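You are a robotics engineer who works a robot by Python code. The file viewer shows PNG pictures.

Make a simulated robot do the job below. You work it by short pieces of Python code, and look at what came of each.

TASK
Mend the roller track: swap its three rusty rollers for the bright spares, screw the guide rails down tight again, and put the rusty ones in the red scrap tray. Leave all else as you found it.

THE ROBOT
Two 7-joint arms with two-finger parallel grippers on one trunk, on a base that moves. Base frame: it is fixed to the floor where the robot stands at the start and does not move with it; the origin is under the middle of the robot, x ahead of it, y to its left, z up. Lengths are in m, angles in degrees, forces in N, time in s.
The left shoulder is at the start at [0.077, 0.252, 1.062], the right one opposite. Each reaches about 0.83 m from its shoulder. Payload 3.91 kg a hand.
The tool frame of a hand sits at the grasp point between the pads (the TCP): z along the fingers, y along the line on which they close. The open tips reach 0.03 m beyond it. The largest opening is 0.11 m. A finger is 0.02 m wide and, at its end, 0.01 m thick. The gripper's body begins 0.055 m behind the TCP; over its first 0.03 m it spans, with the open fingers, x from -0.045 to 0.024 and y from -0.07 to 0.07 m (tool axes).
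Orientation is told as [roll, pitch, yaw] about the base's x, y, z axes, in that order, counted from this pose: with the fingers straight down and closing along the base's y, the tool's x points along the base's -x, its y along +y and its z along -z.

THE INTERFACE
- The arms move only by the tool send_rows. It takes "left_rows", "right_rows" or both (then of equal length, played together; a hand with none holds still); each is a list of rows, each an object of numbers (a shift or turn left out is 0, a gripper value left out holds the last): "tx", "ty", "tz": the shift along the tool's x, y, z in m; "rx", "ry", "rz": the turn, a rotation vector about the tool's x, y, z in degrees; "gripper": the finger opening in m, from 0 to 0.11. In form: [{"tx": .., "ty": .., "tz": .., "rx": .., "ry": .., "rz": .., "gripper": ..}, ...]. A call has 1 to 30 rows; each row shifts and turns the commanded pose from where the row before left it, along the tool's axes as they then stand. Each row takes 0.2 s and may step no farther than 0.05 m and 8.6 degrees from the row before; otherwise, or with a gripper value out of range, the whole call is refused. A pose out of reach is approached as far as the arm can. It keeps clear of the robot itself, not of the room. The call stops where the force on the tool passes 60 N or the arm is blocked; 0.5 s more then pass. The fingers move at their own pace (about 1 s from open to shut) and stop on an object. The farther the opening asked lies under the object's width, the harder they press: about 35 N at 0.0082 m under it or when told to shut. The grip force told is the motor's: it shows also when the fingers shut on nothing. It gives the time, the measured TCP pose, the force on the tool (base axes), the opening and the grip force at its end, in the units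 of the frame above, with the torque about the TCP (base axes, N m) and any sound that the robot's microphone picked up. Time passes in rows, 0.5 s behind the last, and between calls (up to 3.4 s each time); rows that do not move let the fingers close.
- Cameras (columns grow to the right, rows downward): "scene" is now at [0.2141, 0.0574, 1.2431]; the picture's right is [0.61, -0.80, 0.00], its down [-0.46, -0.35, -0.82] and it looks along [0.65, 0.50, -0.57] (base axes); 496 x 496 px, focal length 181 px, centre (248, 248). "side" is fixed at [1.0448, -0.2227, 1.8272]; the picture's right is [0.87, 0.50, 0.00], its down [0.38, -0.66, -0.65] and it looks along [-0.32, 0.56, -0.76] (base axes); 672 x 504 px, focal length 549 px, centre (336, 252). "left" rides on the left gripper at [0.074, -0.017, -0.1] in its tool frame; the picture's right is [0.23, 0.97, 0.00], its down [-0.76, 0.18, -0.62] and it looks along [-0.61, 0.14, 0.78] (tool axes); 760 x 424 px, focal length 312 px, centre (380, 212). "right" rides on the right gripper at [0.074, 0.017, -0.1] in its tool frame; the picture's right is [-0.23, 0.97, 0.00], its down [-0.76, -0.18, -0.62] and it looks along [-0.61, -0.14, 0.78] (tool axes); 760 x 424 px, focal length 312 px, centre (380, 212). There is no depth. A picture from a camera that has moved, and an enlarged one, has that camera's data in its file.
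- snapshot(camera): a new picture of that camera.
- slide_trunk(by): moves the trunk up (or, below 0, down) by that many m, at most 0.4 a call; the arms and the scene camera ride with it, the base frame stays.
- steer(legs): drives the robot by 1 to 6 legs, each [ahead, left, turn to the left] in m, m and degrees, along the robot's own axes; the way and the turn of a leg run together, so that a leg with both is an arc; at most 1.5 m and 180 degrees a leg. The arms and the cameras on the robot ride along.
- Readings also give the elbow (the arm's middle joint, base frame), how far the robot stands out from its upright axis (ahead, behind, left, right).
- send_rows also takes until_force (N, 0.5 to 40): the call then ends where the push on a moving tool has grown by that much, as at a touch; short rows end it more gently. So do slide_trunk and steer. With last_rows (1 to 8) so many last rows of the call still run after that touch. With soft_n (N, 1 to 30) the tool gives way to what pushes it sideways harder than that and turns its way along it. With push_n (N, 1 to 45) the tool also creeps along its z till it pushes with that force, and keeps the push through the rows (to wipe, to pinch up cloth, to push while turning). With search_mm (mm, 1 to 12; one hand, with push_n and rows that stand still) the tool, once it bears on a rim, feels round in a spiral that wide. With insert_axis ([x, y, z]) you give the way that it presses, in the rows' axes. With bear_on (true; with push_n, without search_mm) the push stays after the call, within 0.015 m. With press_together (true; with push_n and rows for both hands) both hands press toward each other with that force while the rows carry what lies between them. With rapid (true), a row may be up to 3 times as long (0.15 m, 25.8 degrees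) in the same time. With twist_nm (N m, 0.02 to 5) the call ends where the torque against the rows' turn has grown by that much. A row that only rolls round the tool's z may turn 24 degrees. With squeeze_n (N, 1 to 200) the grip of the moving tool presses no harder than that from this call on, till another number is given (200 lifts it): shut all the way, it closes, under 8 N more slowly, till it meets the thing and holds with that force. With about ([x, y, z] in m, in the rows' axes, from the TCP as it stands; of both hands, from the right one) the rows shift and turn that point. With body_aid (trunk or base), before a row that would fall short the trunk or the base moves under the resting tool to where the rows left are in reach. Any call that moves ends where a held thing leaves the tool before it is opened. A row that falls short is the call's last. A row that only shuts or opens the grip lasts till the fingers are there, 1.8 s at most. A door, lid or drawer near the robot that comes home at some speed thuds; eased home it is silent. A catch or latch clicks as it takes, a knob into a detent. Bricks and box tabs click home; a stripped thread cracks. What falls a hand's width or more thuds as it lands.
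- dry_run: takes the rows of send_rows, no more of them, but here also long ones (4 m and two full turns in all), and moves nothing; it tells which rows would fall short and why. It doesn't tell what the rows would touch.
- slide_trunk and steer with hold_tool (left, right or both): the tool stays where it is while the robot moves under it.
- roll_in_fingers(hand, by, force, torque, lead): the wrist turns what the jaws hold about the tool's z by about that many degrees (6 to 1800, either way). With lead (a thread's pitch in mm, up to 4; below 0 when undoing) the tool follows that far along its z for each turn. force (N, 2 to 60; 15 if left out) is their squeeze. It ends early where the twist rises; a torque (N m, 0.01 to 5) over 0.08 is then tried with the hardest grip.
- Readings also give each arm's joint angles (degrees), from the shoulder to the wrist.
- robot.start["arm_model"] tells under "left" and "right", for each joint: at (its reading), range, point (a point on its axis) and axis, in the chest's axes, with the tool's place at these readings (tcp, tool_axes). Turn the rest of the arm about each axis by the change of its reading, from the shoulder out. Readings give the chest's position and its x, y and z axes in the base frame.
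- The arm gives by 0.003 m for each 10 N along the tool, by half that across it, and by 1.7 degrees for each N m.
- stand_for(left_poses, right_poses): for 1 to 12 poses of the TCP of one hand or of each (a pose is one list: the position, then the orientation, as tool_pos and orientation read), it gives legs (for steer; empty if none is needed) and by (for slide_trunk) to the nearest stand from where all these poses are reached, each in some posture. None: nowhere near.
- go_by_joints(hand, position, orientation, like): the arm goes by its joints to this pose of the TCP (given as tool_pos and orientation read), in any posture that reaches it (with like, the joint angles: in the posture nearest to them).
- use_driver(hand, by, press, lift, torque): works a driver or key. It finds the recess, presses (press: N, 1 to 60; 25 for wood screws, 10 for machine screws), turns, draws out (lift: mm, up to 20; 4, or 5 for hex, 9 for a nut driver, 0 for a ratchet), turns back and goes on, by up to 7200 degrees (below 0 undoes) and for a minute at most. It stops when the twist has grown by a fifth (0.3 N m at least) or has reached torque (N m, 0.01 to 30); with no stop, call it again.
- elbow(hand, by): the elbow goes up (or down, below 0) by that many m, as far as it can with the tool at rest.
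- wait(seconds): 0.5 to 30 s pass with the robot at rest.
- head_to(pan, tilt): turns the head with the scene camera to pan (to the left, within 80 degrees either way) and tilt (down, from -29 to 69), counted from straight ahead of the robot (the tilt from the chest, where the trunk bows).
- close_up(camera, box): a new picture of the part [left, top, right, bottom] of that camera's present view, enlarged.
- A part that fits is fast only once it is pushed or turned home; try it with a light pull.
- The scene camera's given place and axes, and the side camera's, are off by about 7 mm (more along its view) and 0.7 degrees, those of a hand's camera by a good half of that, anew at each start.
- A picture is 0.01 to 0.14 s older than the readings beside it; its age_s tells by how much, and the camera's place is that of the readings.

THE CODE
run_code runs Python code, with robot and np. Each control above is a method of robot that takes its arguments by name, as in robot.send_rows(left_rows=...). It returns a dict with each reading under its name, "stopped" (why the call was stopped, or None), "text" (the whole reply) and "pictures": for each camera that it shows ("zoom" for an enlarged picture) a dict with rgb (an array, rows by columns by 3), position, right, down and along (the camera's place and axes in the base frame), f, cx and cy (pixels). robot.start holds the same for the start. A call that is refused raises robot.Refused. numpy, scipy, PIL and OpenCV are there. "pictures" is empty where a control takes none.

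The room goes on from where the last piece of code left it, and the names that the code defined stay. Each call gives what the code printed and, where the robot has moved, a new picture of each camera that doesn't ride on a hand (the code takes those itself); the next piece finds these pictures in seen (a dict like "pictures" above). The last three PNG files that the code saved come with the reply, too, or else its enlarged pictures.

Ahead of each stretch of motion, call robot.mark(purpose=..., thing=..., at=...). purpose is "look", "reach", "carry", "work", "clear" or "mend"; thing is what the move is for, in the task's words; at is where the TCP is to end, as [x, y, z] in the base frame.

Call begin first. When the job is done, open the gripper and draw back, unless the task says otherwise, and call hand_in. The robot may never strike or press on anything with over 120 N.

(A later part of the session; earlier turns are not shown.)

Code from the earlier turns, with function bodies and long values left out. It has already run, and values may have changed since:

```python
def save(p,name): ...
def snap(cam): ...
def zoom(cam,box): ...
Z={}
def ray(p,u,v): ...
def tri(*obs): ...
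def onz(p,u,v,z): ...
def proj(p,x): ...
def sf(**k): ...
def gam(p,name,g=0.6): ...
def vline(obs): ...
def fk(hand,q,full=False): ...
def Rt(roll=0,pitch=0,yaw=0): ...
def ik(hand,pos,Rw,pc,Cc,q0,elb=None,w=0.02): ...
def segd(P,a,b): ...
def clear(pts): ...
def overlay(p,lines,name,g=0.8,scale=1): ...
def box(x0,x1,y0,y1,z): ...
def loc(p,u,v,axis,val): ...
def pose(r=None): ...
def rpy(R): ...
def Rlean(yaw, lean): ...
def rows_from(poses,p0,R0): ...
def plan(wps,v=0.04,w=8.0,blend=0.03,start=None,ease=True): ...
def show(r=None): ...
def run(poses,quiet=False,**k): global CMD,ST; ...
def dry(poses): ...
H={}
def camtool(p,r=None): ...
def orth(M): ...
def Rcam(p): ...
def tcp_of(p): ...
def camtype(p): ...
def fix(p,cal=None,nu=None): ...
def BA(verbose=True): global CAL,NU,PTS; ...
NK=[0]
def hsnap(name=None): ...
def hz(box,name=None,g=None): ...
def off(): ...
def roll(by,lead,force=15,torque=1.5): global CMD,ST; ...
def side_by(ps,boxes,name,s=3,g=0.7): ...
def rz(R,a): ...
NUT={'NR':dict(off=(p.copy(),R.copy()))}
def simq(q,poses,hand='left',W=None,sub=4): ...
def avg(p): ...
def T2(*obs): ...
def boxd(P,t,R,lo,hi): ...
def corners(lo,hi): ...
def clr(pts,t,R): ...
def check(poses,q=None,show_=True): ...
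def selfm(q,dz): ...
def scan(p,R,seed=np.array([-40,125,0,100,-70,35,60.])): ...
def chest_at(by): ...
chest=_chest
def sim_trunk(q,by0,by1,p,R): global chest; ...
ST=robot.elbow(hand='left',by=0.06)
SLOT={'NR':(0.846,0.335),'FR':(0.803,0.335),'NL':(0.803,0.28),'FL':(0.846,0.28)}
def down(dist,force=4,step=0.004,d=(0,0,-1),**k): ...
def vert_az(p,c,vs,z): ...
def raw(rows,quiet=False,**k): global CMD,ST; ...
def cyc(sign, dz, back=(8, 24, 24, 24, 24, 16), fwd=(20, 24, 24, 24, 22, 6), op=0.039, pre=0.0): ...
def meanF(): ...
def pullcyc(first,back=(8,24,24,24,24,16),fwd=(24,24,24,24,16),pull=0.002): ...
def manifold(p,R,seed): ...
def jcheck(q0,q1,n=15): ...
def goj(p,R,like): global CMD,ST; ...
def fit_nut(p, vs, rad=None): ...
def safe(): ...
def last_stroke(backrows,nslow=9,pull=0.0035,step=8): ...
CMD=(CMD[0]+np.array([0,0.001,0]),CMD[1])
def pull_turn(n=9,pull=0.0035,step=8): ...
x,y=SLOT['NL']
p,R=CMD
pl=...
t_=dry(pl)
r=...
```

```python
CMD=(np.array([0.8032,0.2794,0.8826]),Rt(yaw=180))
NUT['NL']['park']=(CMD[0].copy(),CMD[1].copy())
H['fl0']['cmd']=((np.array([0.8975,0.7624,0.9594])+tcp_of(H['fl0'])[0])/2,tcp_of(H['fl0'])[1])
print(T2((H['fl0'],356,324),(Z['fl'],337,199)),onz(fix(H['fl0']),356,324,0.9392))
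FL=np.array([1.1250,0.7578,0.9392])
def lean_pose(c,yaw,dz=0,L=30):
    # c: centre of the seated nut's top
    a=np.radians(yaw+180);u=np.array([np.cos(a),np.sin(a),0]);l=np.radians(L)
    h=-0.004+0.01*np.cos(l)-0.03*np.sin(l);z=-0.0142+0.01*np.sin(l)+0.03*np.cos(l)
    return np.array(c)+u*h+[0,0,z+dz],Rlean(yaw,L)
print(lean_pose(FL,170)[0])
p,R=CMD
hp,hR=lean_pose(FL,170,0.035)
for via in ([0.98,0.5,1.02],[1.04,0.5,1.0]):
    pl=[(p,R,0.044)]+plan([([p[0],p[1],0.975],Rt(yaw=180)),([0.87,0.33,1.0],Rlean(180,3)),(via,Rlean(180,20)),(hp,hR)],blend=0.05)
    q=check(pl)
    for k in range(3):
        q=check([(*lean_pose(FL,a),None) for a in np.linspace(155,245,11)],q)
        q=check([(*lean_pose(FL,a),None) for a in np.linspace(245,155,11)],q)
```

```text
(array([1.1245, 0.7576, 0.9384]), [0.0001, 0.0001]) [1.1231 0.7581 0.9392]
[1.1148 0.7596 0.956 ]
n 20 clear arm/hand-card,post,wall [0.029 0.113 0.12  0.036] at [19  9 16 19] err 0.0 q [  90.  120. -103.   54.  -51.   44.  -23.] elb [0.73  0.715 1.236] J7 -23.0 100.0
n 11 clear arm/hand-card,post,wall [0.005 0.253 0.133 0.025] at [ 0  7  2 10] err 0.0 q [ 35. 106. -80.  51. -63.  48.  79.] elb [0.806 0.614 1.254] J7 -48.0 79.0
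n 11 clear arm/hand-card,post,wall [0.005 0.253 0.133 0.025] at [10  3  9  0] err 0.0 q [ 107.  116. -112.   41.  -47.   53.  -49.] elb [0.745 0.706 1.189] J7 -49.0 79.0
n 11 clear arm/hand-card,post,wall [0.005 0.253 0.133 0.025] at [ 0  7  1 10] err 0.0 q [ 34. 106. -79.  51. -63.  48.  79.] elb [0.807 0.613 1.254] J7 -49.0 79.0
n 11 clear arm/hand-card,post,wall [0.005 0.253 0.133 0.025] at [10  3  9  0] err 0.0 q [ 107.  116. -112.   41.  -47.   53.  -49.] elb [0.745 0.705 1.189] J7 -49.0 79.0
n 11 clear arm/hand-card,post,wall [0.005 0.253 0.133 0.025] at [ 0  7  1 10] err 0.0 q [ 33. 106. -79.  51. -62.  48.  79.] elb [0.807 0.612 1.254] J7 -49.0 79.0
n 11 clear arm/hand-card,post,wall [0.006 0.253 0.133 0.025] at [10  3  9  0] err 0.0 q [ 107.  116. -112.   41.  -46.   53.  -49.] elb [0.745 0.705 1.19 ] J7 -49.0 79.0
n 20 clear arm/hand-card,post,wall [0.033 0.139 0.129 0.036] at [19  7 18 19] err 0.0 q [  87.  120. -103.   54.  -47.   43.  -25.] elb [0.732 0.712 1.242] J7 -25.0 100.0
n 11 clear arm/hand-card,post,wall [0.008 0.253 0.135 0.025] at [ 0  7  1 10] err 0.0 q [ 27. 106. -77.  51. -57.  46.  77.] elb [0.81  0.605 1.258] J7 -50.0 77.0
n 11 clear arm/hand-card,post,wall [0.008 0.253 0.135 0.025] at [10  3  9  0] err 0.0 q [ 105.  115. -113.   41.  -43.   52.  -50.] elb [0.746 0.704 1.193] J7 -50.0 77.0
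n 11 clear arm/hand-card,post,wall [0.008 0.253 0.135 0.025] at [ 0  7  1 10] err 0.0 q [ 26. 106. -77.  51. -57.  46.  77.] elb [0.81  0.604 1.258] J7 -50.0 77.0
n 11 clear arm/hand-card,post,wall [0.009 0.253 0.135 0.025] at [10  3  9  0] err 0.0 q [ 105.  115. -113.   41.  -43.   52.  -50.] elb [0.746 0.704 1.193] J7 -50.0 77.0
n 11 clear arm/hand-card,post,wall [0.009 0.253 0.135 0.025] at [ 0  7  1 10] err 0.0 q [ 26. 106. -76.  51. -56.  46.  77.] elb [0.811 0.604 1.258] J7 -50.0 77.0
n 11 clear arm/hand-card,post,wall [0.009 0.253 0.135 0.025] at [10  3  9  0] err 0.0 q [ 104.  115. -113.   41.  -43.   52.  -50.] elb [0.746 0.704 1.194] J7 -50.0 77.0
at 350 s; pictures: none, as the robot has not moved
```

```python
FL=np.array([1.1245,0.7577,0.9392])
M=manifold(*lean_pose(FL,170),[0,115,-90,52,30,30,-80])
for m in M[::7]:
    q=m[0];worst=1;
    ps=[(*lean_pose(FL,a),None) for a in list(np.linspace(170,245,10))+list(np.linspace(245,155,11))+list(np.linspace(155,245,11))]
    print(m[0].round(),m[1].round(2),end=' | ');check(ps,q)
```

```text
[ 170.  124.  -86.   53. -137.   81.  -27.] [0.74 0.67 1.05] | n 32 clear arm/hand-card,post,wall [-0.057  0.253  0.133  0.025] at [ 7 13 24  9] err 0.0 q [ 167.  115. -112.   51. -154.   87.   65.] elb [0.773 0.647 1.089] J7 -44.0 65.0
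[ 157.  125.  -91.   53. -124.   75.  -23.] [0.73 0.69 1.07] | n 32 clear arm/hand-card,post,wall [-0.057  0.253  0.133  0.025] at [11 13 24  9] err 0.0 q [ 167.  115. -112.   51. -154.   87.   65.] elb [0.773 0.648 1.09 ] J7 -44.0 65.0
[ 145.  124.  -95.   53. -110.   68.  -19.] [0.72 0.71 1.1 ] | n 32 clear arm/hand-card,post,wall [-0.056  0.253  0.12   0.025] at [30 13 24  9] err 0.0 q [ 150.  112. -113.   51. -138.   82.   72.] elb [0.772 0.664 1.12 ] J7 -43.0 72.0
[ 133.  123. -100.   53.  -97.   61.  -17.] [0.72 0.72 1.13] | n 32 clear arm/hand-card,post,wall [-0.047  0.253  0.113  0.025] at [19 13  2  9] err 0.0 q [ 128.  109. -111.   51. -121.   75.   78.] elb [0.774 0.671 1.158] J7 -42.0 78.0
[ 121.  122. -103.   53.  -83.   54.  -17.] [0.72 0.73 1.16] | n 32 clear arm/hand-card,post,wall [-0.029  0.253  0.114  0.025] at [20 13 17  9] err 0.0 q [ 102.  107. -104.   51. -104.   67.   82.] elb [0.781 0.665 1.195] J7 -43.0 82.0
[ 109.  120. -107.   53.  -69.   48.  -19.] [0.72 0.72 1.19] | n 32 clear arm/hand-card,post,wall [-0.013  0.253  0.121  0.025] at [21 13  1  9] err 0.0 q [ 74. 105. -94.  51. -88.  59.  83.] elb [0.79  0.649 1.226] J7 -45.0 83.0
[  98.  119. -109.   53.  -54.   42.  -23.] [0.73 0.72 1.21] | n 32 clear arm/hand-card,post,wall [0.001 0.253 0.129 0.025] at [21 13  0  9] err 0.0 q [ 42. 105. -82.  51. -68.  50.  80.] elb [0.803 0.622 1.25 ] J7 -48.0 80.0
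[  88.  117. -111.   53.  -39.   38.  -29.] [0.74 0.71 1.23] | n 32 clear arm/hand-card,post,wall [0.013 0.253 0.139 0.025] at [20 13 22  9] err 0.0 q [ 13. 107. -73.  51. -45.  42.  73.] elb [0.817 0.587 1.263] J7 -52.0 73.0
[  78.  115. -112.   53.  -23.   35.  -37.] [0.75 0.69 1.25] | n 32 clear arm/hand-card,post,wall [0.022 0.253 0.148 0.025] at [20 13 22  9] err 0.0 q [ -8. 110. -68.  51. -22.  38.  64.] elb [0.828 0.557 1.263] J7 -56.0 64.0
[  68.  114. -112.   53.   -8.   34.  -45.] [0.76 0.68 1.26] | n 32 clear arm/hand-card,post,wall [0.03  0.253 0.159 0.025] at [21 13 22  9] err 0.0 q [-22. 112. -67.  51.  -4.  37.  55.] elb [0.835 0.534 1.257] J7 -62.0 55.0
[  58.  112. -111.   53.    8.   34.  -53.] [0.77 0.66 1.26] | n 32 clear arm/hand-card,post,wall [0.038 0.253 0.17  0.025] at [21 13 20  9] err 0.0 q [-32. 113. -67.  51.  11.  37.  47.] elb [0.84  0.517 1.249] J7 -68.0 47.0
[  47.  111. -110.   53.   22.   35.  -60.] [0.78 0.65 1.27] | n 32 clear arm/hand-card,post,wall [0.045 0.253 0.18  0.025] at [21 13 20  9] err 0.0 q [-40. 115. -68.  51.  23.  38.  41.] elb [0.843 0.505 1.24 ] J7 -74.0 41.0
[  35.  109. -108.   53.   37.   38.  -67.] [0.79 0.63 1.27] | n 32 clear arm/hand-card,post,wall [0.05  0.253 0.19  0.025] at [21 13 20  9] err 0.0 q [-46. 116. -68.  51.  32.  40.  37.] elb [0.845 0.495 1.231] J7 -80.0 37.0
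[  22.  108. -105.   53.   50.   41.  -72.] [0.8  0.61 1.27] | n 32 clear arm/hand-card,post,wall [0.053 0.253 0.199 0.025] at [21 13 21  9] err 0.0 q [-51. 117. -69.  51.  40.  41.  34.] elb [0.846 0.488 1.222] J7 -83.0 34.0
[   8.  107. -100.   53.   62.   45.  -76.] [0.81 0.6  1.26] | n 32 clear arm/hand-card,post,wall [0.05  0.253 0.205 0.025] at [21 13 21  9] err 0.0 q [-56. 117. -70.  51.  47.  43.  31.] elb [0.848 0.482 1.213] J7 -86.0 31.0
[ -7. 106. -95.  53.  73.  49. -79.] [0.82 0.58 1.25] | n 32 clear arm/hand-card,post,wall [0.043 0.253 0.21  0.025] at [21 13 21  9] err 0.0 q [-60. 118. -71.  51.  54.  45.  29.] elb [0.848 0.476 1.204] J7 -87.0 29.0
[-23. 106. -89.  53.  83.  54. -80.] [0.83 0.56 1.24] | n 32 clear arm/hand-card,post,wall [0.04  0.253 0.212 0.025] at [21 13 21  9] err 0.0 q [-63. 119. -71.  51.  57.  46.  28.] elb [0.848 0.474 1.199] J7 -88.0 28.0
[-39. 107. -83.  53.  92.  59. -80.] [0.84 0.55 1.22] | n 32 clear arm/hand-card,post,wall [0.039 0.253 0.212 0.025] at [21 13 21  9] err 0.0 q [-63. 119. -72.  51.  58.  46.  28.] elb [0.848 0.474 1.198] J7 -88.0 28.0
[-55. 107. -78.  53. 101.  64. -80.] [0.84 0.54 1.2 ] | n 32 clear arm/hand-card,post,wall [0.028 0.253 0.212 0.025] at [ 0 13 21  9] err 0.0 q [-63. 119. -72.  51.  58.  46.  28.] elb [0.848 0.473 1.198] J7 -88.0 28.0
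at 350 s; pictures: none, as the robot has not moved
```

```python
p,R=CMD
pl=[(p,R,0.044)]+plan([([p[0],p[1],0.97],Rt(yaw=180)),([0.95,0.40,1.08],Rlean(180,15))],blend=0.05)
q=check(pl)
hp,hR=lean_pose(FL,170,0.05);hp=hp-0.01*hR[:,2]
pw,Cw=chest()
qg,e,pts=ik('left',hp,hR,pw,Cw,np.array([18,113,-105,55,50,45,-70.]));print(qg.round(),e,pts[3])
jcheck(q,qg)
q2=check(plan([lean_pose(FL,170,0.02),lean_pose(FL,170)],start=(hp,hR)),qg)
check(ps,q2)
```

```text
n 11 clear arm/hand-card,post,wall [0.14  0.142 0.196 0.174] at [ 7  8 10 10] err 0.0 q [ 30. 140. -44. 114. -62.  44.  60.] elb [0.715 0.579 1.434] J7 60.0 100.0
[  18.  115. -104.   57.   50.   45.  -71.] 1.9360169505099913e-07 [0.7963 0.6017 1.3071]
joint path clear [0.094 0.143 0.196 0.041] [14  3  0 14] zmin 0.983 mid [1.016 0.557 0.992]
n 4 clear arm/hand-card,post,wall [0.063 0.24  0.205 0.036] at [3 0 3 2] err 0.0 q [  20.  108. -104.   53.   52.   41.  -73.] elb [0.805 0.61  1.267] J7 -73.0 -71.0
n 32 clear arm/hand-card,post,wall [0.053 0.253 0.2   0.025] at [21 13 21  9] err 0.0 q [-52. 117. -69.  51.  41.  41.  33.] elb [0.847 0.487 1.221] J7 -84.0 33.0
at 350 s; pictures: none, as the robot has not moved
```

```python
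robot.mark(purpose='reach',thing='far left thumb nut of the guide rail',at=list(lean_pose(FL,170)[0]))
run(pl)
jcheck(ST['left_joint angles'],qg)
goj(hp,hR,qg)
hsnap('a.png');off();print(safe())
uv=proj(fix(H['k%d'%NK[0]]),FL);print(uv)
H['fl1']=hz([uv[0]-70,uv[1]-45,uv[0]+70,uv[1]+45],'b.png',0.7)
print(proj(fix(H['fl1']),FL))
```

```text
t 353.1 tcp [0.9505, 0.3992, 1.0794] [0.0, 15.0, -180.0] F [-0.1, -0.5, -0.4] M [0.03, -0.01, 0.0] w 0.0437 gf 0.1
  q [36.4, 134.1, -43.2, 114.0, -69.8, 50.9, 63.9] elb [0.7278, 0.6087, 1.4059] chest [0.2785, 0.3704, 1.2008] stopped: None
   ["left joints allow a turn about the tool's z of: [240.0, -120.0]"]
joint path clear [0.094 0.141 0.184 0.042] [12  3  0 14] zmin 0.97 mid [1.    0.543 0.977]
t 356.9 tcp [1.1109, 0.7602, 1.0153] [0.0, 29.9, 170.1] F [0.7, 0.1, 0.0] M [-0.02, 0.02, -0.02] w 0.0437 gf 0.1
  q [20.3, 115.0, -104.1, 56.5, 47.6, 44.3, -69.8] elb [0.7953, 0.6069, 1.3083] chest [0.2787, 0.3705, 1.2006] stopped: None
off mm [ 1.5 -0.2  0.7] [-0.2  1.   0.8] rot [0.15 0.   0.08]
[0.0941 0.2381 0.2049 0.0397]
[368.6059 170.226 ]
[380.0267 212.1182]
at 357 s; pictures: scene, side, a.png, b.png
```

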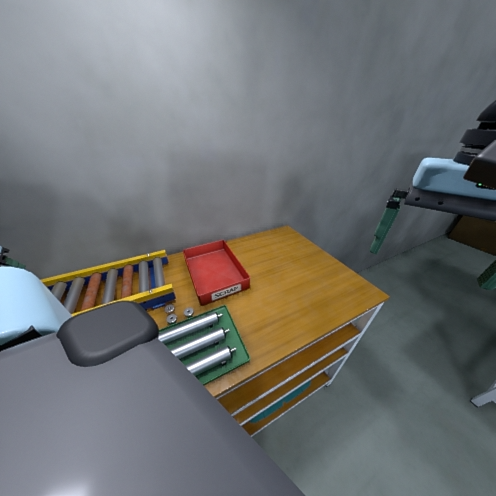

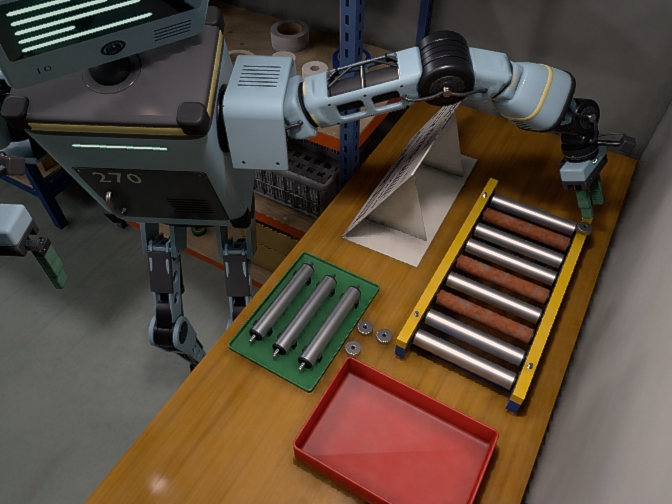

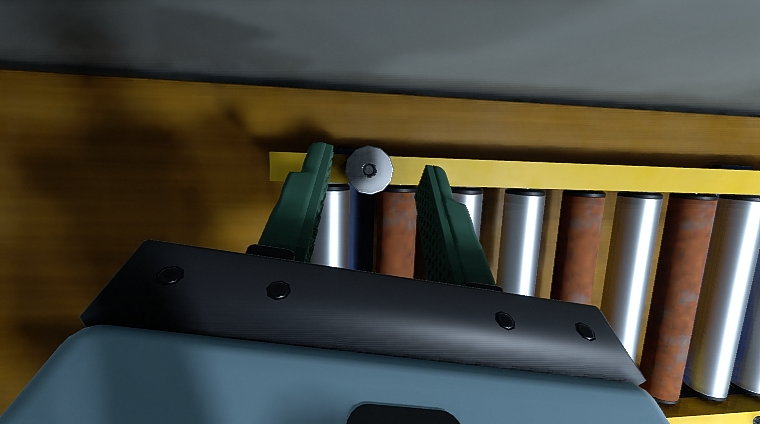

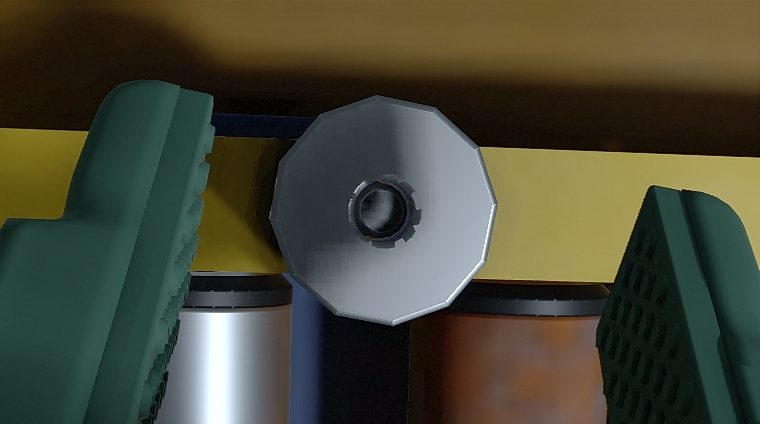

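```python
H['ov1']=hz([380,150,760,424],'c.png',0.8)
FL=np.array([1.1248,0.7573,0.9392])
pl=plan([lean_pose(FL,170,0.025),(*lean_pose(FL,170,0.0005),0.042)],v=0.018);check(pl)
run(pl)
hsnap();off();H['fl2']=hz([290,130,470,270],'a.png',0.7);print(proj(fix(H['fl2']),FL),safe())
```

```text
n 5 clear arm/hand-card,post,wall [0.063 0.239 0.204 0.036] at [4 0 4 3] err 0.0 q [  23.  108. -105.   53.   49.   41.  -72.] elb [0.803 0.613 1.267] J7 -72.0 -70.0
t 358.2 tcp [1.1171, 0.7578, 0.9565] [0.0, 29.8, 170.1] F [0.9, 0.6, 0.3] M [-0.02, -0.04, 0.02] w 0.042 gf 0.0
  q [22.5, 107.5, -104.4, 52.0, 48.3, 40.9, -71.0] elb [0.8038, 0.6132, 1.2676] chest [0.2787, 0.3706, 1.2006] stopped: None
   ["left joints allow a turn about the tool's z of: [140.0, -250.0]"]
off mm [ 2.5 -1.3  0. ] [ 1.6 -1.  -0.8] rot [-0.06  0.11  0.06]
[368.7527 161.0895] [0.0628 0.2579 0.2036 0.0333]
at 358 s; pictures: scene, side, c.png, a.png
```

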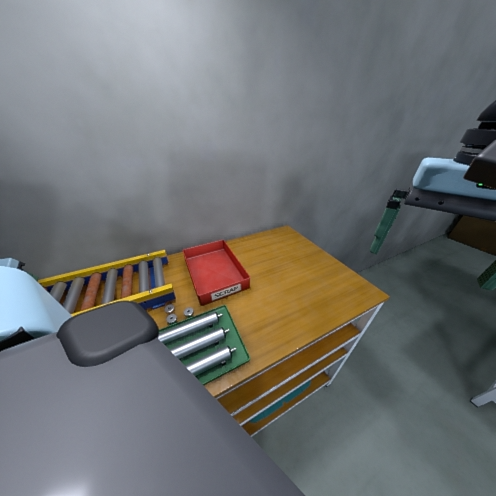

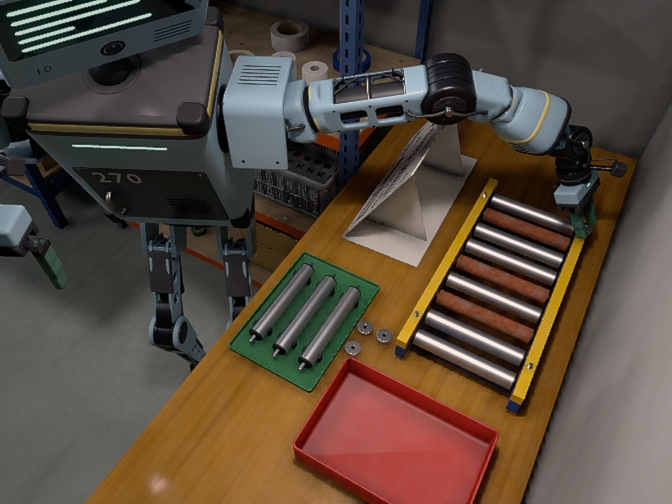

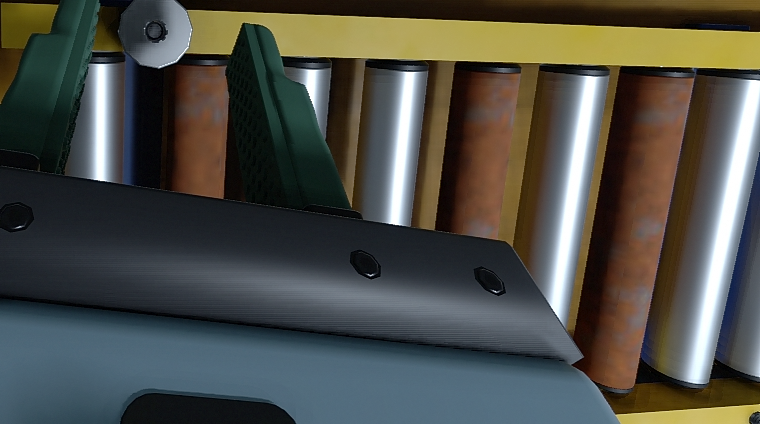

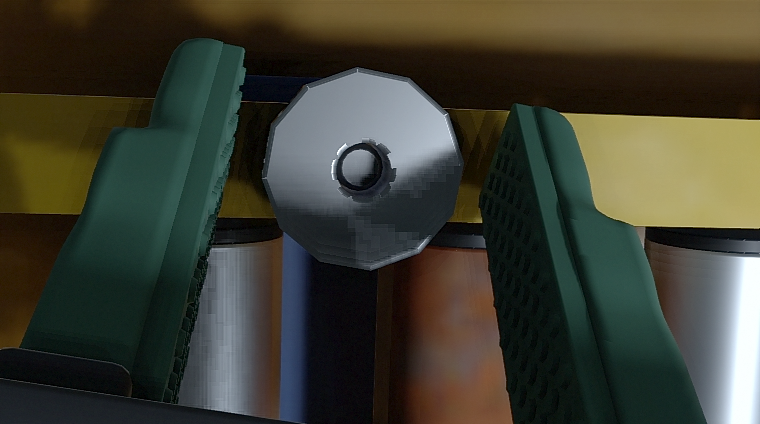

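```python
dlt=onz(fix(H['fl2']),363,169,FL[2])-FL;print(dlt)
CMD=(CMD[0]-dlt,CMD[1])
robot.mark(purpose='work',thing='far left thumb nut: unscrew',at=list(lean_pose(FL,245,0.005)[0]))
def arc(y0,y1,dz0,dz1,first=4,last=3.5,step=8.4):
    s=np.sign(y1-y0);T_=abs(y1-y0)-first-last;n=int(np.ceil(T_/step))
    a=np.cumsum([first]+[T_/n]*n+[last])
    return [(*lean_pose(FL,y0+s*k,dz0+(dz1-dz0)*k/a[-1]),None) for k in a]
def grip_row(y,dz,g): return [(*lean_pose(FL,y,dz),g)]
run(grip_row(170,0.0005,0.04)+grip_row(170,0.0005,None)+grip_row(170,0.0005,0.0)+[(*lean_pose(FL,a,0.0005),None) for a in (173,178,184)]+arc(184,245,0.0005,0.00075,first=7),twist_nm=1.5)
tot=75;print(safe())
hsnap();off();H['fl3']=hz([290,130,470,270],'a.png',0.7);print(proj(fix(H['fl3']),FL))
```

```text
[-0.0012  0.0009  0.    ]
t 361.9 tcp [1.1204, 0.7482, 0.9569] [0.2, 30.3, -115.1] F [2.6, -0.9, 0.5] M [0.0, 0.04, -0.07] w 0.0292 gf 34.8
  q [-49.5, 116.6, -68.8, 51.3, 38.4, 40.1, 34.4] elb [0.8452, 0.4912, 1.2277] chest [0.2789, 0.3705, 1.2006] stopped: None
   ["left joints allow a turn about the tool's z of: [240.0, -140.0]"]
[0.0586 0.2648 0.2407 0.0253]
off mm [-0.   0.3  0.2] [-1.8 -0.1  0.6] rot [ 0.26 -0.24 -0.09]
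[368.5887 160.9922]
at 362 s; pictures: scene, side, a.png
```

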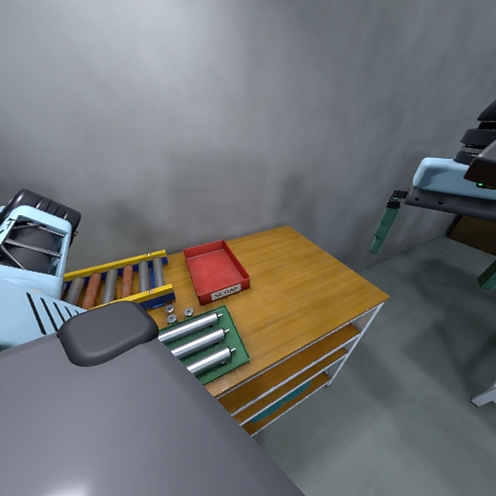

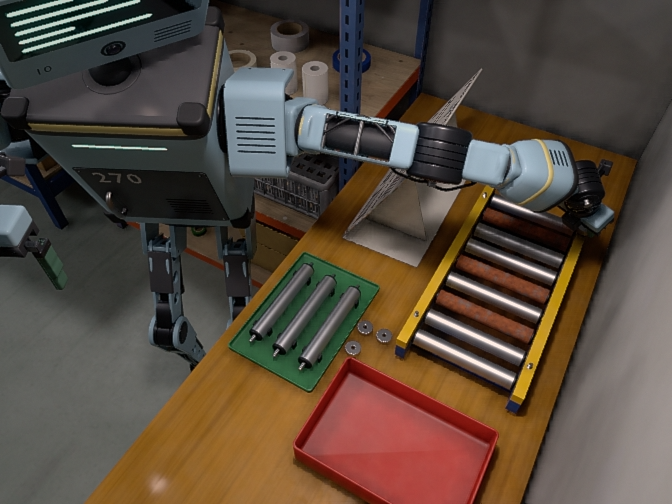

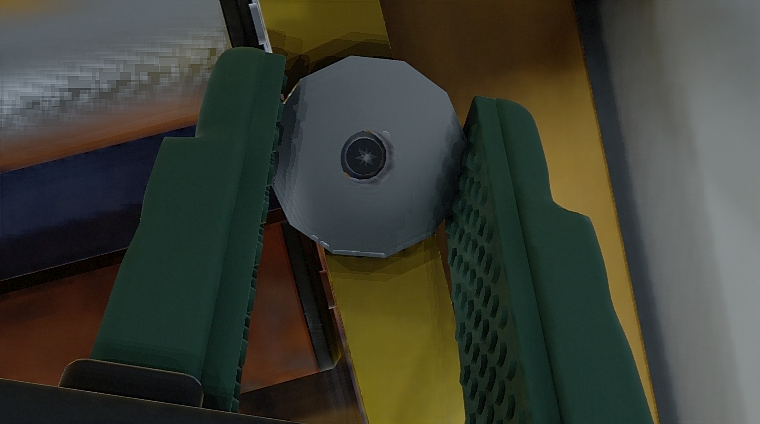

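```python
DZ=[0.00075]
def fl_cycle(sign=1,pitch=0.00125):
    # sign +1: undo (yaw grows), -1: tighten
    a,b=(155,245) if sign>0 else (245,155);dz=DZ[0];dz1=dz+sign*pitch/4
    ps=grip_row(b,dz,0.04)+arc(b,a,dz,dz)+grip_row(a,dz,None)+grip_row(a,dz,0.0)+arc(a,b,dz,dz1)
    DZ[0]=dz1;return ps
ps=fl_cycle();print(len(ps))
run(ps);tot+=90;print(safe())
hsnap();off();H['fl4']=hz([290,130,470,270],'a.png',0.7)
```

```text
27
t 368.2 tcp [1.1192, 0.7464, 0.9577] [0.0, 29.8, -115.2] F [-2.4, -6.1, 0.8] M [0.08, 0.07, -0.07] w 0.0287 gf 34.9
  q [-47.9, 116.2, -68.3, 50.9, 35.6, 40.1, 35.7] elb [0.8458, 0.494, 1.2268] chest [0.2784, 0.371, 1.2013] stopped: None
   ["left joints allow a turn about the tool's z of: [240.0, -140.0]"]
[0.0601 0.2636 0.2399 0.0261]
off mm [-1.2 -1.5  0.7] [-2.6 -2.   0.2] rot [-0.14  0.01 -0.01]
at 368 s; pictures: scene, side, a.png
```

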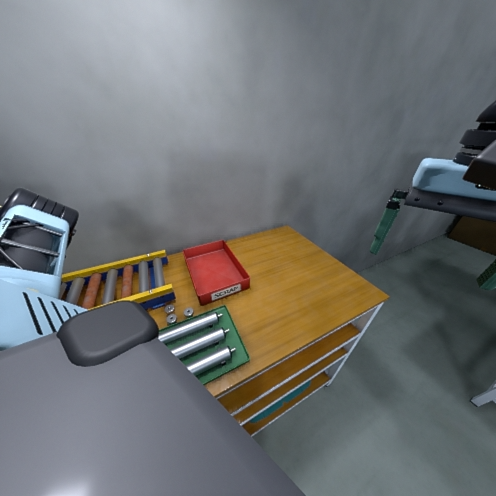

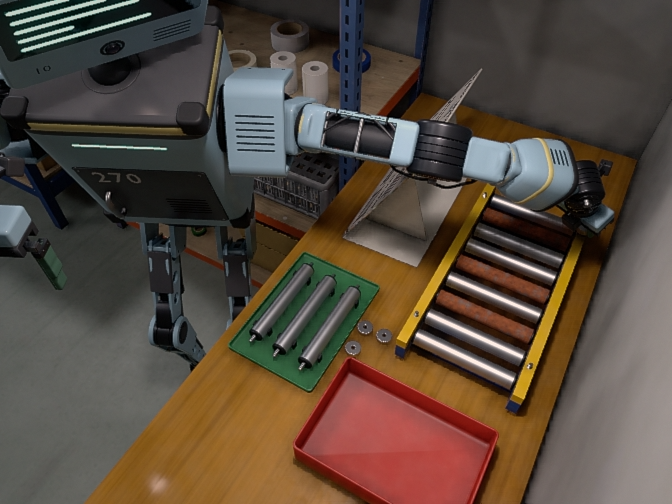

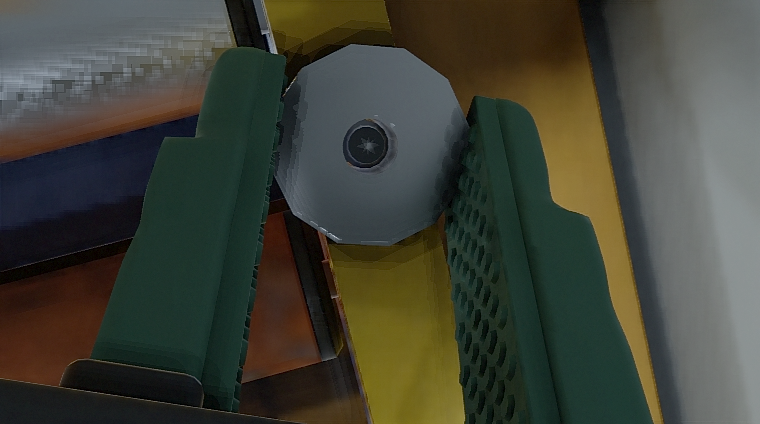

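```python
FL=FL+np.array([0.001,-0.0005,0])
for i in range(14):
    r=run(fl_cycle(),quiet=True);tot+=90
    print(tot,r['left_ft_force'],r['left_moment'],r['left_width'],r['left_elbow'],r['chest position'][2],safe().round(3),r['stopped'])
    if r['stopped'] or abs(r['left_moment'][2])>0.18 or np.linalg.norm(r['left_ft_force'])>15 or safe()[0]<0.04: break
show()
hsnap();off();H['fl5']=hz([290,130,470,270],'a.png',0.6)
```

```text
255 [0.8, 0.0, -0.3] [-0.05, 0.04, -0.02] 0.0287 [0.8447, 0.4891, 1.2272] 1.1952 [0.058 0.265 0.243 0.025] None
345 [0.0, -2.1, 1.0] [-0.19, 0.09, -0.02] 0.0287 [0.84, 0.4903, 1.2285] 1.1953 [0.06  0.265 0.243 0.025] None
435 [0.5, -2.8, -0.1] [-0.06, 0.07, -0.08] 0.0287 [0.8436, 0.4919, 1.2289] 1.1947 [0.06  0.265 0.243 0.025] None
525 [-1.4, -3.7, 2.0] [-0.06, 0.03, -0.02] 0.0287 [0.844, 0.4928, 1.2315] 1.1952 [0.06  0.263 0.243 0.026] None
615 [-1.6, -3.7, -0.5] [-0.24, 0.18, -0.01] 0.0287 [0.8425, 0.4946, 1.2328] 1.1952 [0.06  0.264 0.242 0.025] None
705 [-0.8, -3.0, -0.5] [-0.04, 0.09, -0.06] 0.0287 [0.8425, 0.4946, 1.2328] 1.1934 [0.059 0.265 0.242 0.025] None
795 [-2.1, -4.0, -4.1] [-0.08, -0.11, -0.02] 0.0287 [0.8437, 0.4962, 1.2348] 1.1933 [0.06  0.264 0.242 0.025] None
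885 [3.1, -3.0, 2.3] [-0.05, 0.08, -0.06] 0.0287 [0.8429, 0.4982, 1.2356] 1.1907 [0.059 0.263 0.242 0.026] None
975 [0.7, -0.7, -1.8] [-0.02, 0.0, -0.06] 0.0287 [0.8446, 0.499, 1.2329] 1.191 [0.059 0.265 0.242 0.025] None
1065 [1.4, -0.7, 0.5] [-0.09, -0.03, -0.04] 0.0287 [0.8409, 0.5003, 1.2356] 1.191 [0.06  0.265 0.241 0.025] None
1155 [0.6, 0.5, 0.3] [0.02, -0.04, -0.05] 0.0287 [0.8451, 0.5001, 1.2355] 1.1908 [0.061 0.265 0.242 0.025] None
1245 [0.7, -0.1, 0.7] [0.01, -0.04, 0.01] 0.0287 [0.8452, 0.4976, 1.2353] 1.1928 [0.061 0.265 0.242 0.025] None
1335 [0.1, -2.7, 0.0] [0.12, 0.05, 0.0] 0.0287 [0.8452, 0.4992, 1.2373] 1.1947 [0.062 0.264 0.241 0.025] None
1425 [0.7, -0.2, -0.8] [-0.13, 0.03, -0.03] 0.0287 [0.841, 0.5005, 1.2341] 1.1918 [0.061 0.264 0.242 0.025] None
t 460.5 tcp [1.1197, 0.7486, 0.958] [-0.2, 30.1, -115.1] F [0.7, -0.2, -0.8] M [-0.13, 0.03, -0.03] w 0.0287 gf 35.1
  q [-38.1, 115.6, -70.1, 51.5, 25.9, 39.0, 39.4] elb [0.841, 0.5005, 1.2341] chest [0.2796, 0.3674, 1.1918] stopped: None
   ["left joints allow a turn about the tool's z of: [240.0, -140.0]"]
off mm [-1.7  1.2 -3.4] [-3.   1.5 -2.7] rot [ 0.2   0.11 -0.  ]
at 460 s; pictures: scene, side, a.png
```

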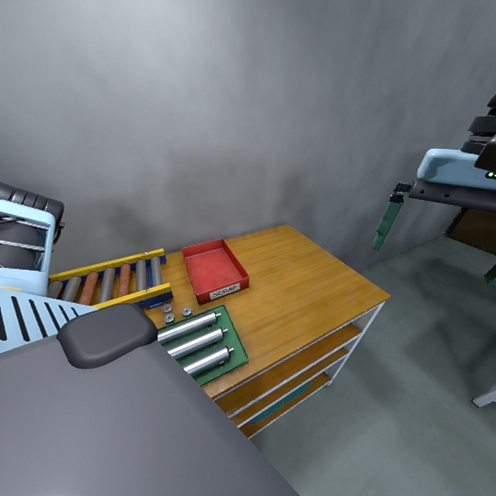

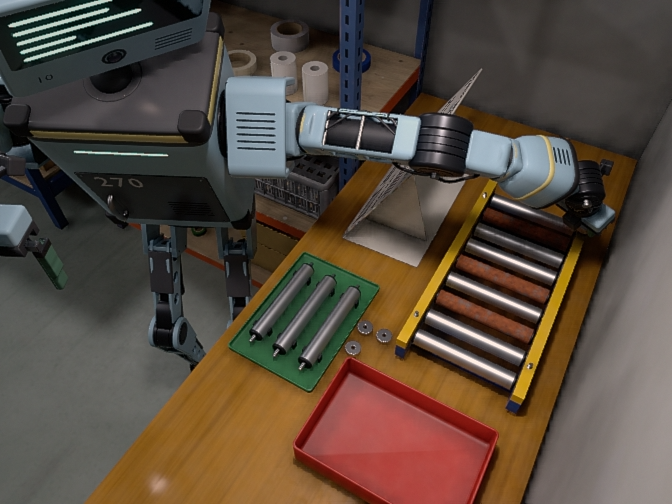

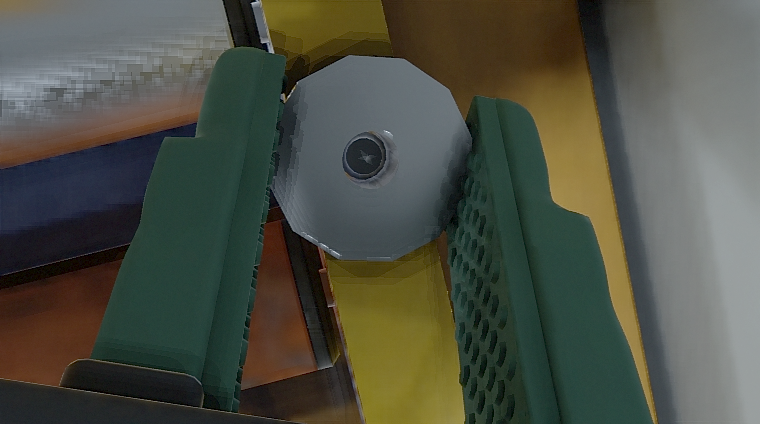

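```python
d=np.array([-0.0023,0.0013,-0.003]);CMD=(CMD[0]+d,CMD[1]);FL=FL+[d[0],d[1],0];dzc=DZ[0]+d[2];print(FL,dzc)
dz=0.0042
run(grip_row(245,dzc,0.04)+arc(245,155,dzc,dz)+grip_row(155,dz,None)+grip_row(155,dz,0.0),quiet=True)
r=run(grip_row(155,dz+0.0018,None)+arc(155,245,dz+0.0035,dz+0.004,first=3,step=7)+grip_row(245,dz+0.004,None)*3,twist_nm=0.2);tot+=90;print(meanF())
hsnap();off();H['fl6']=hz([290,130,470,270],'a.png',0.6)
```

```text
[1.1235 0.7581 0.9392] 0.0024375000000000004
t 468.0 tcp [1.1203, 0.7467, 0.9641] [0.3, 30.1, -114.7] F [1.2, -1.7, -1.0] M [-0.03, -0.02, -0.01] w 0.0287 gf 34.9
  q [-36.7, 116.2, -71.8, 52.3, 27.0, 39.2, 38.6] elb [0.8456, 0.4968, 1.2395] chest [0.2795, 0.3669, 1.1913] stopped: None
   ["left joints allow a turn about the tool's z of: [240.0, -140.0]"]
[ 0.95 -1.75 -0.93]
off mm [ 1.2 -2.  -0.1] [-1.3 -0.7  1.5] rot [-0.05 -0.17  0.22]
at 468 s; pictures: scene, side, a.png
```

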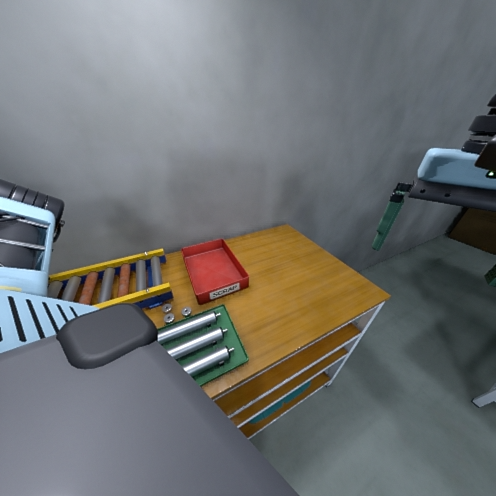

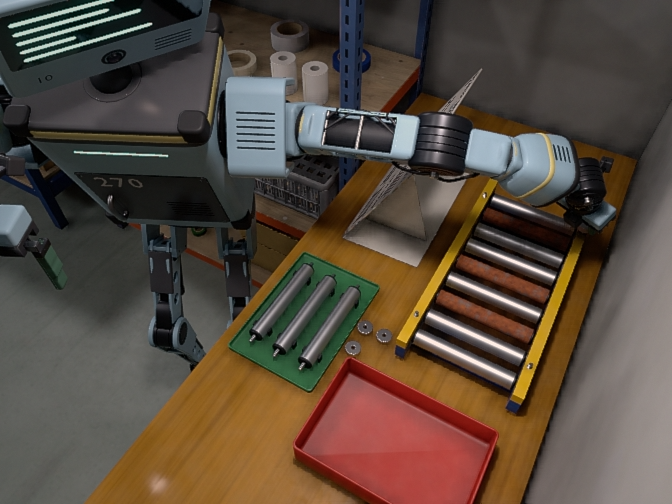

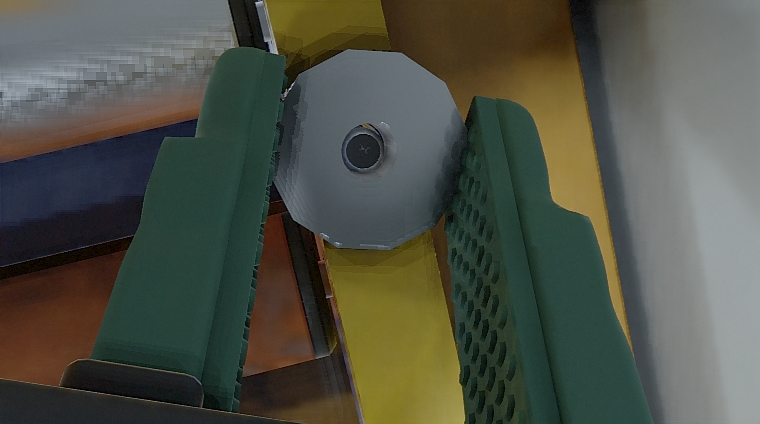

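```python
x,y=SLOT['FL']
robot.mark(purpose='carry',thing='far left thumb nut: to the bench beside the track',at=[x-0.01,y,0.886])
p,R=CMD;NUT['FL']=dict(off=(p.copy(),R.copy()))
r=run([(p+[0,0,0.004*k],R,None) for k in range(1,5)],until_force=7)
hsnap();off();H['fl7']=hz([290,130,470,270],'a.png',0.6)
SL=np.array([x,y,0.852+0.017])
for yawp in (180,):
    pp,pR=lean_pose(SL,yawp)
    pl=plan([(CMD[0]+[-0.01,-0.01,0.025],Rlean(240,30)),([1.0,0.55,1.01],Rlean(210,30)),([0.88,0.34,1.0],Rlean(yawp+5,30)),(pp+[0,0,0.09],pR),(pp+[0,0,0.01],pR)],blend=0.05,v=0.035)
    check(pl);print(dry(pl))
```

```text
t 469.2 tcp [1.1192, 0.7478, 0.9812] [0.2, 30.0, -114.7] F [-0.6, 0.4, -0.6] M [-0.02, 0.01, -0.01] w 0.0287 gf 35.2
  q [-34.2, 117.2, -74.9, 52.3, 27.4, 40.8, 37.8] elb [0.8417, 0.4971, 1.2519] chest [0.2793, 0.3672, 1.1913] stopped: None
   ["left joints allow a turn about the tool's z of: [240.0, -150.0]"]
off mm [ 0.1 -0.9  1. ] [ 1.  -1.1  1.4] rot [ 0.04 -0.15  0.24]
n 20 clear arm/hand-card,post,wall [0.08  0.094 0.237 0.033] at [ 8 10 10  0] err 0.0 q [ -20.  135.   -6.  132. -132.   52.  154.] elb [0.806 0.401 1.337] J7 9.0 154.0
every row is in reach
at 469 s; pictures: scene, side, a.png
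```

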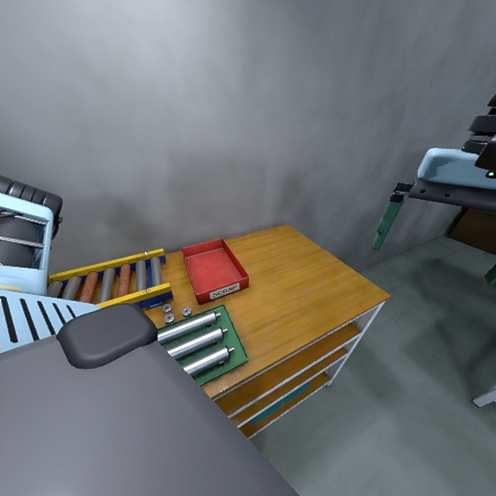

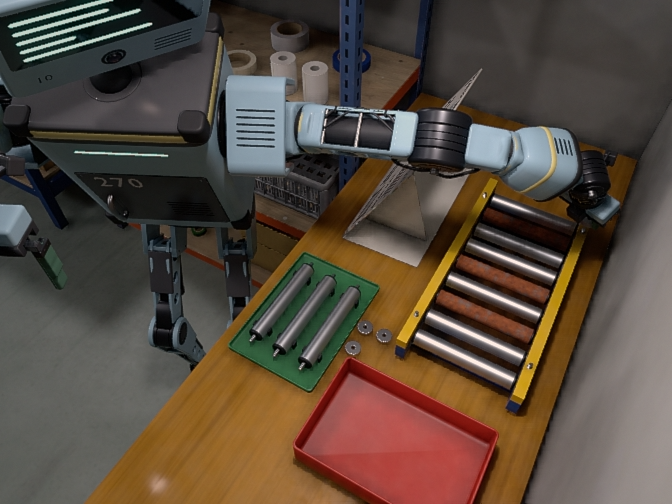

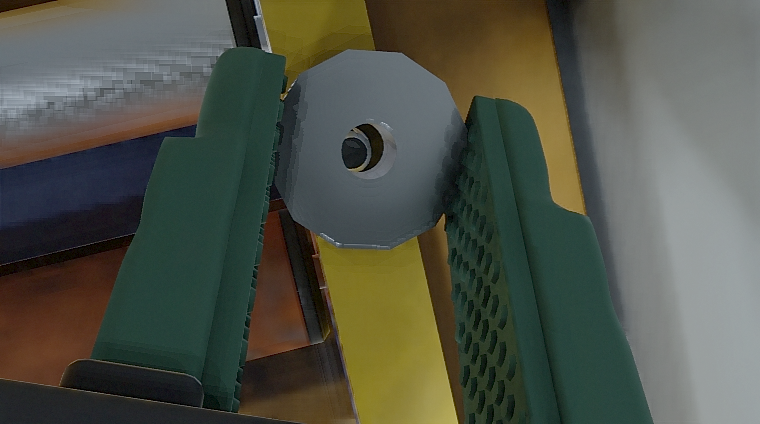

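```python
yawp=170
pp,pR=lean_pose(SL,yawp)
pl=plan([(CMD[0]+[-0.01,-0.01,0.025],Rlean(240,30)),([1.0,0.55,1.01],Rlean(210,30)),([0.88,0.34,1.0],Rlean(yawp+5,30)),(pp+[0,0,0.09],pR),(pp+[0,0,0.01],pR)],blend=0.05,v=0.035)
check(pl)
r=run(pl)
if not r['stopped']:
    down(0.018)
    hsnap('a.png');off()
```

```text
n 20 clear arm/hand-card,post,wall [0.076 0.092 0.234 0.033] at [ 9 10 11  0] err 0.0 q [ -17.  128.   -9.  134. -139.   53.  144.] elb [0.817 0.439 1.325] J7 9.0 144.0
t 477.9 tcp [0.845, 0.2822, 0.9114] [-1.0, 31.3, 169.5] F [0.3, 0.4, 0.4] M [-0.01, 0.01, 0.0] w 0.0287 gf 35.1
  q [19.4, 89.3, -21.4, 134.4, -138.3, 82.8, 107.7] elb [0.8262, 0.578, 1.1665] chest [0.2805, 0.3669, 1.1906] stopped: stopped in row 20 (left hand): the arm was blocked (upper arm on something outside); the commanded pose is now the measured one
   ["left joints allow a turn about the tool's z of: [280.0, -110.0]", 'the left forearm leant on something, up to 49 N', 'hardest press of base, trunk or arm so far: 65 N', 'stopped in row 20 (left hand): the arm was blocked (upper arm on something outside); the commanded pose is now the measured one']
at 478 s; hardest press of base, trunk or arm so far: 65 N; pictures: scene, side
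```

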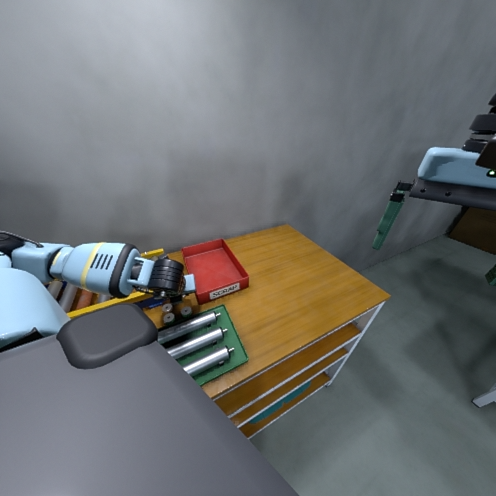

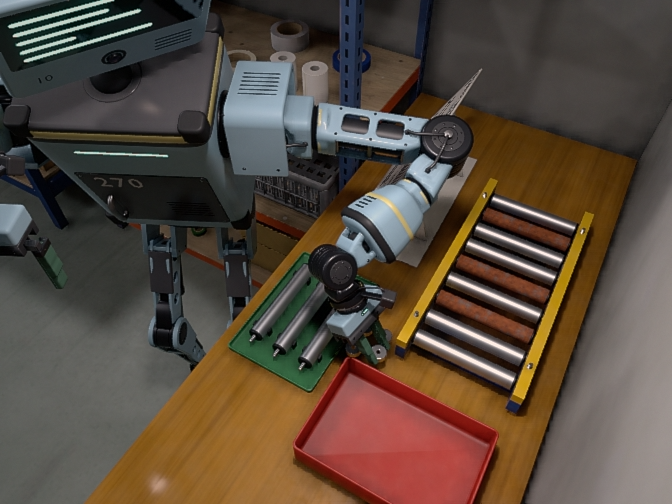

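```python
robot.mark(purpose='mend',thing='elbow off the instruction card',at=list(pose()[0]))
qs,el=selfm(ST['left_joint angles'],0.165);print(qs.round(),el)
ST=robot.elbow(hand='left',by=0.165);show();print(safe())
CMD=pose()
hsnap('a.png');off()
Z['cardchk']=zoom('side',[320,50,520,280]); side_by([Z['w3'],Z['cardchk']],[(100,0,560,504)]*2,'b.png',1,0.8)
```

```text
[  23.   89.  -25.  134. -138.   83.  108.] [0.8276 0.5779 1.1678]
t 478.3 tcp [0.8451, 0.2821, 0.9114] [-1.1, 31.4, 169.5] F [0.1, 0.5, -0.9] M [-0.02, 0.01, -0.01] w 0.0287 gf 34.7
  q [19.4, 89.1, -21.4, 134.4, -138.4, 83.1, 107.6] elb [0.8296, 0.5812, 1.1664] chest [0.2808, 0.367, 1.1908] stopped: None
   ['left hand out of reach, approached as far as the arm can: row 1', 'hardest press of base, trunk or arm so far: 65 N']
[-0.0137  0.1967  0.2225  0.3092]
off mm [0. 0. 0.] [-2.2  0.9  0.2] rot [ 0.11 -0.05  0.08]
at 478 s; hardest press of base, trunk or arm so far: 65 N; pictures: scene, side, a.png, b.png
```

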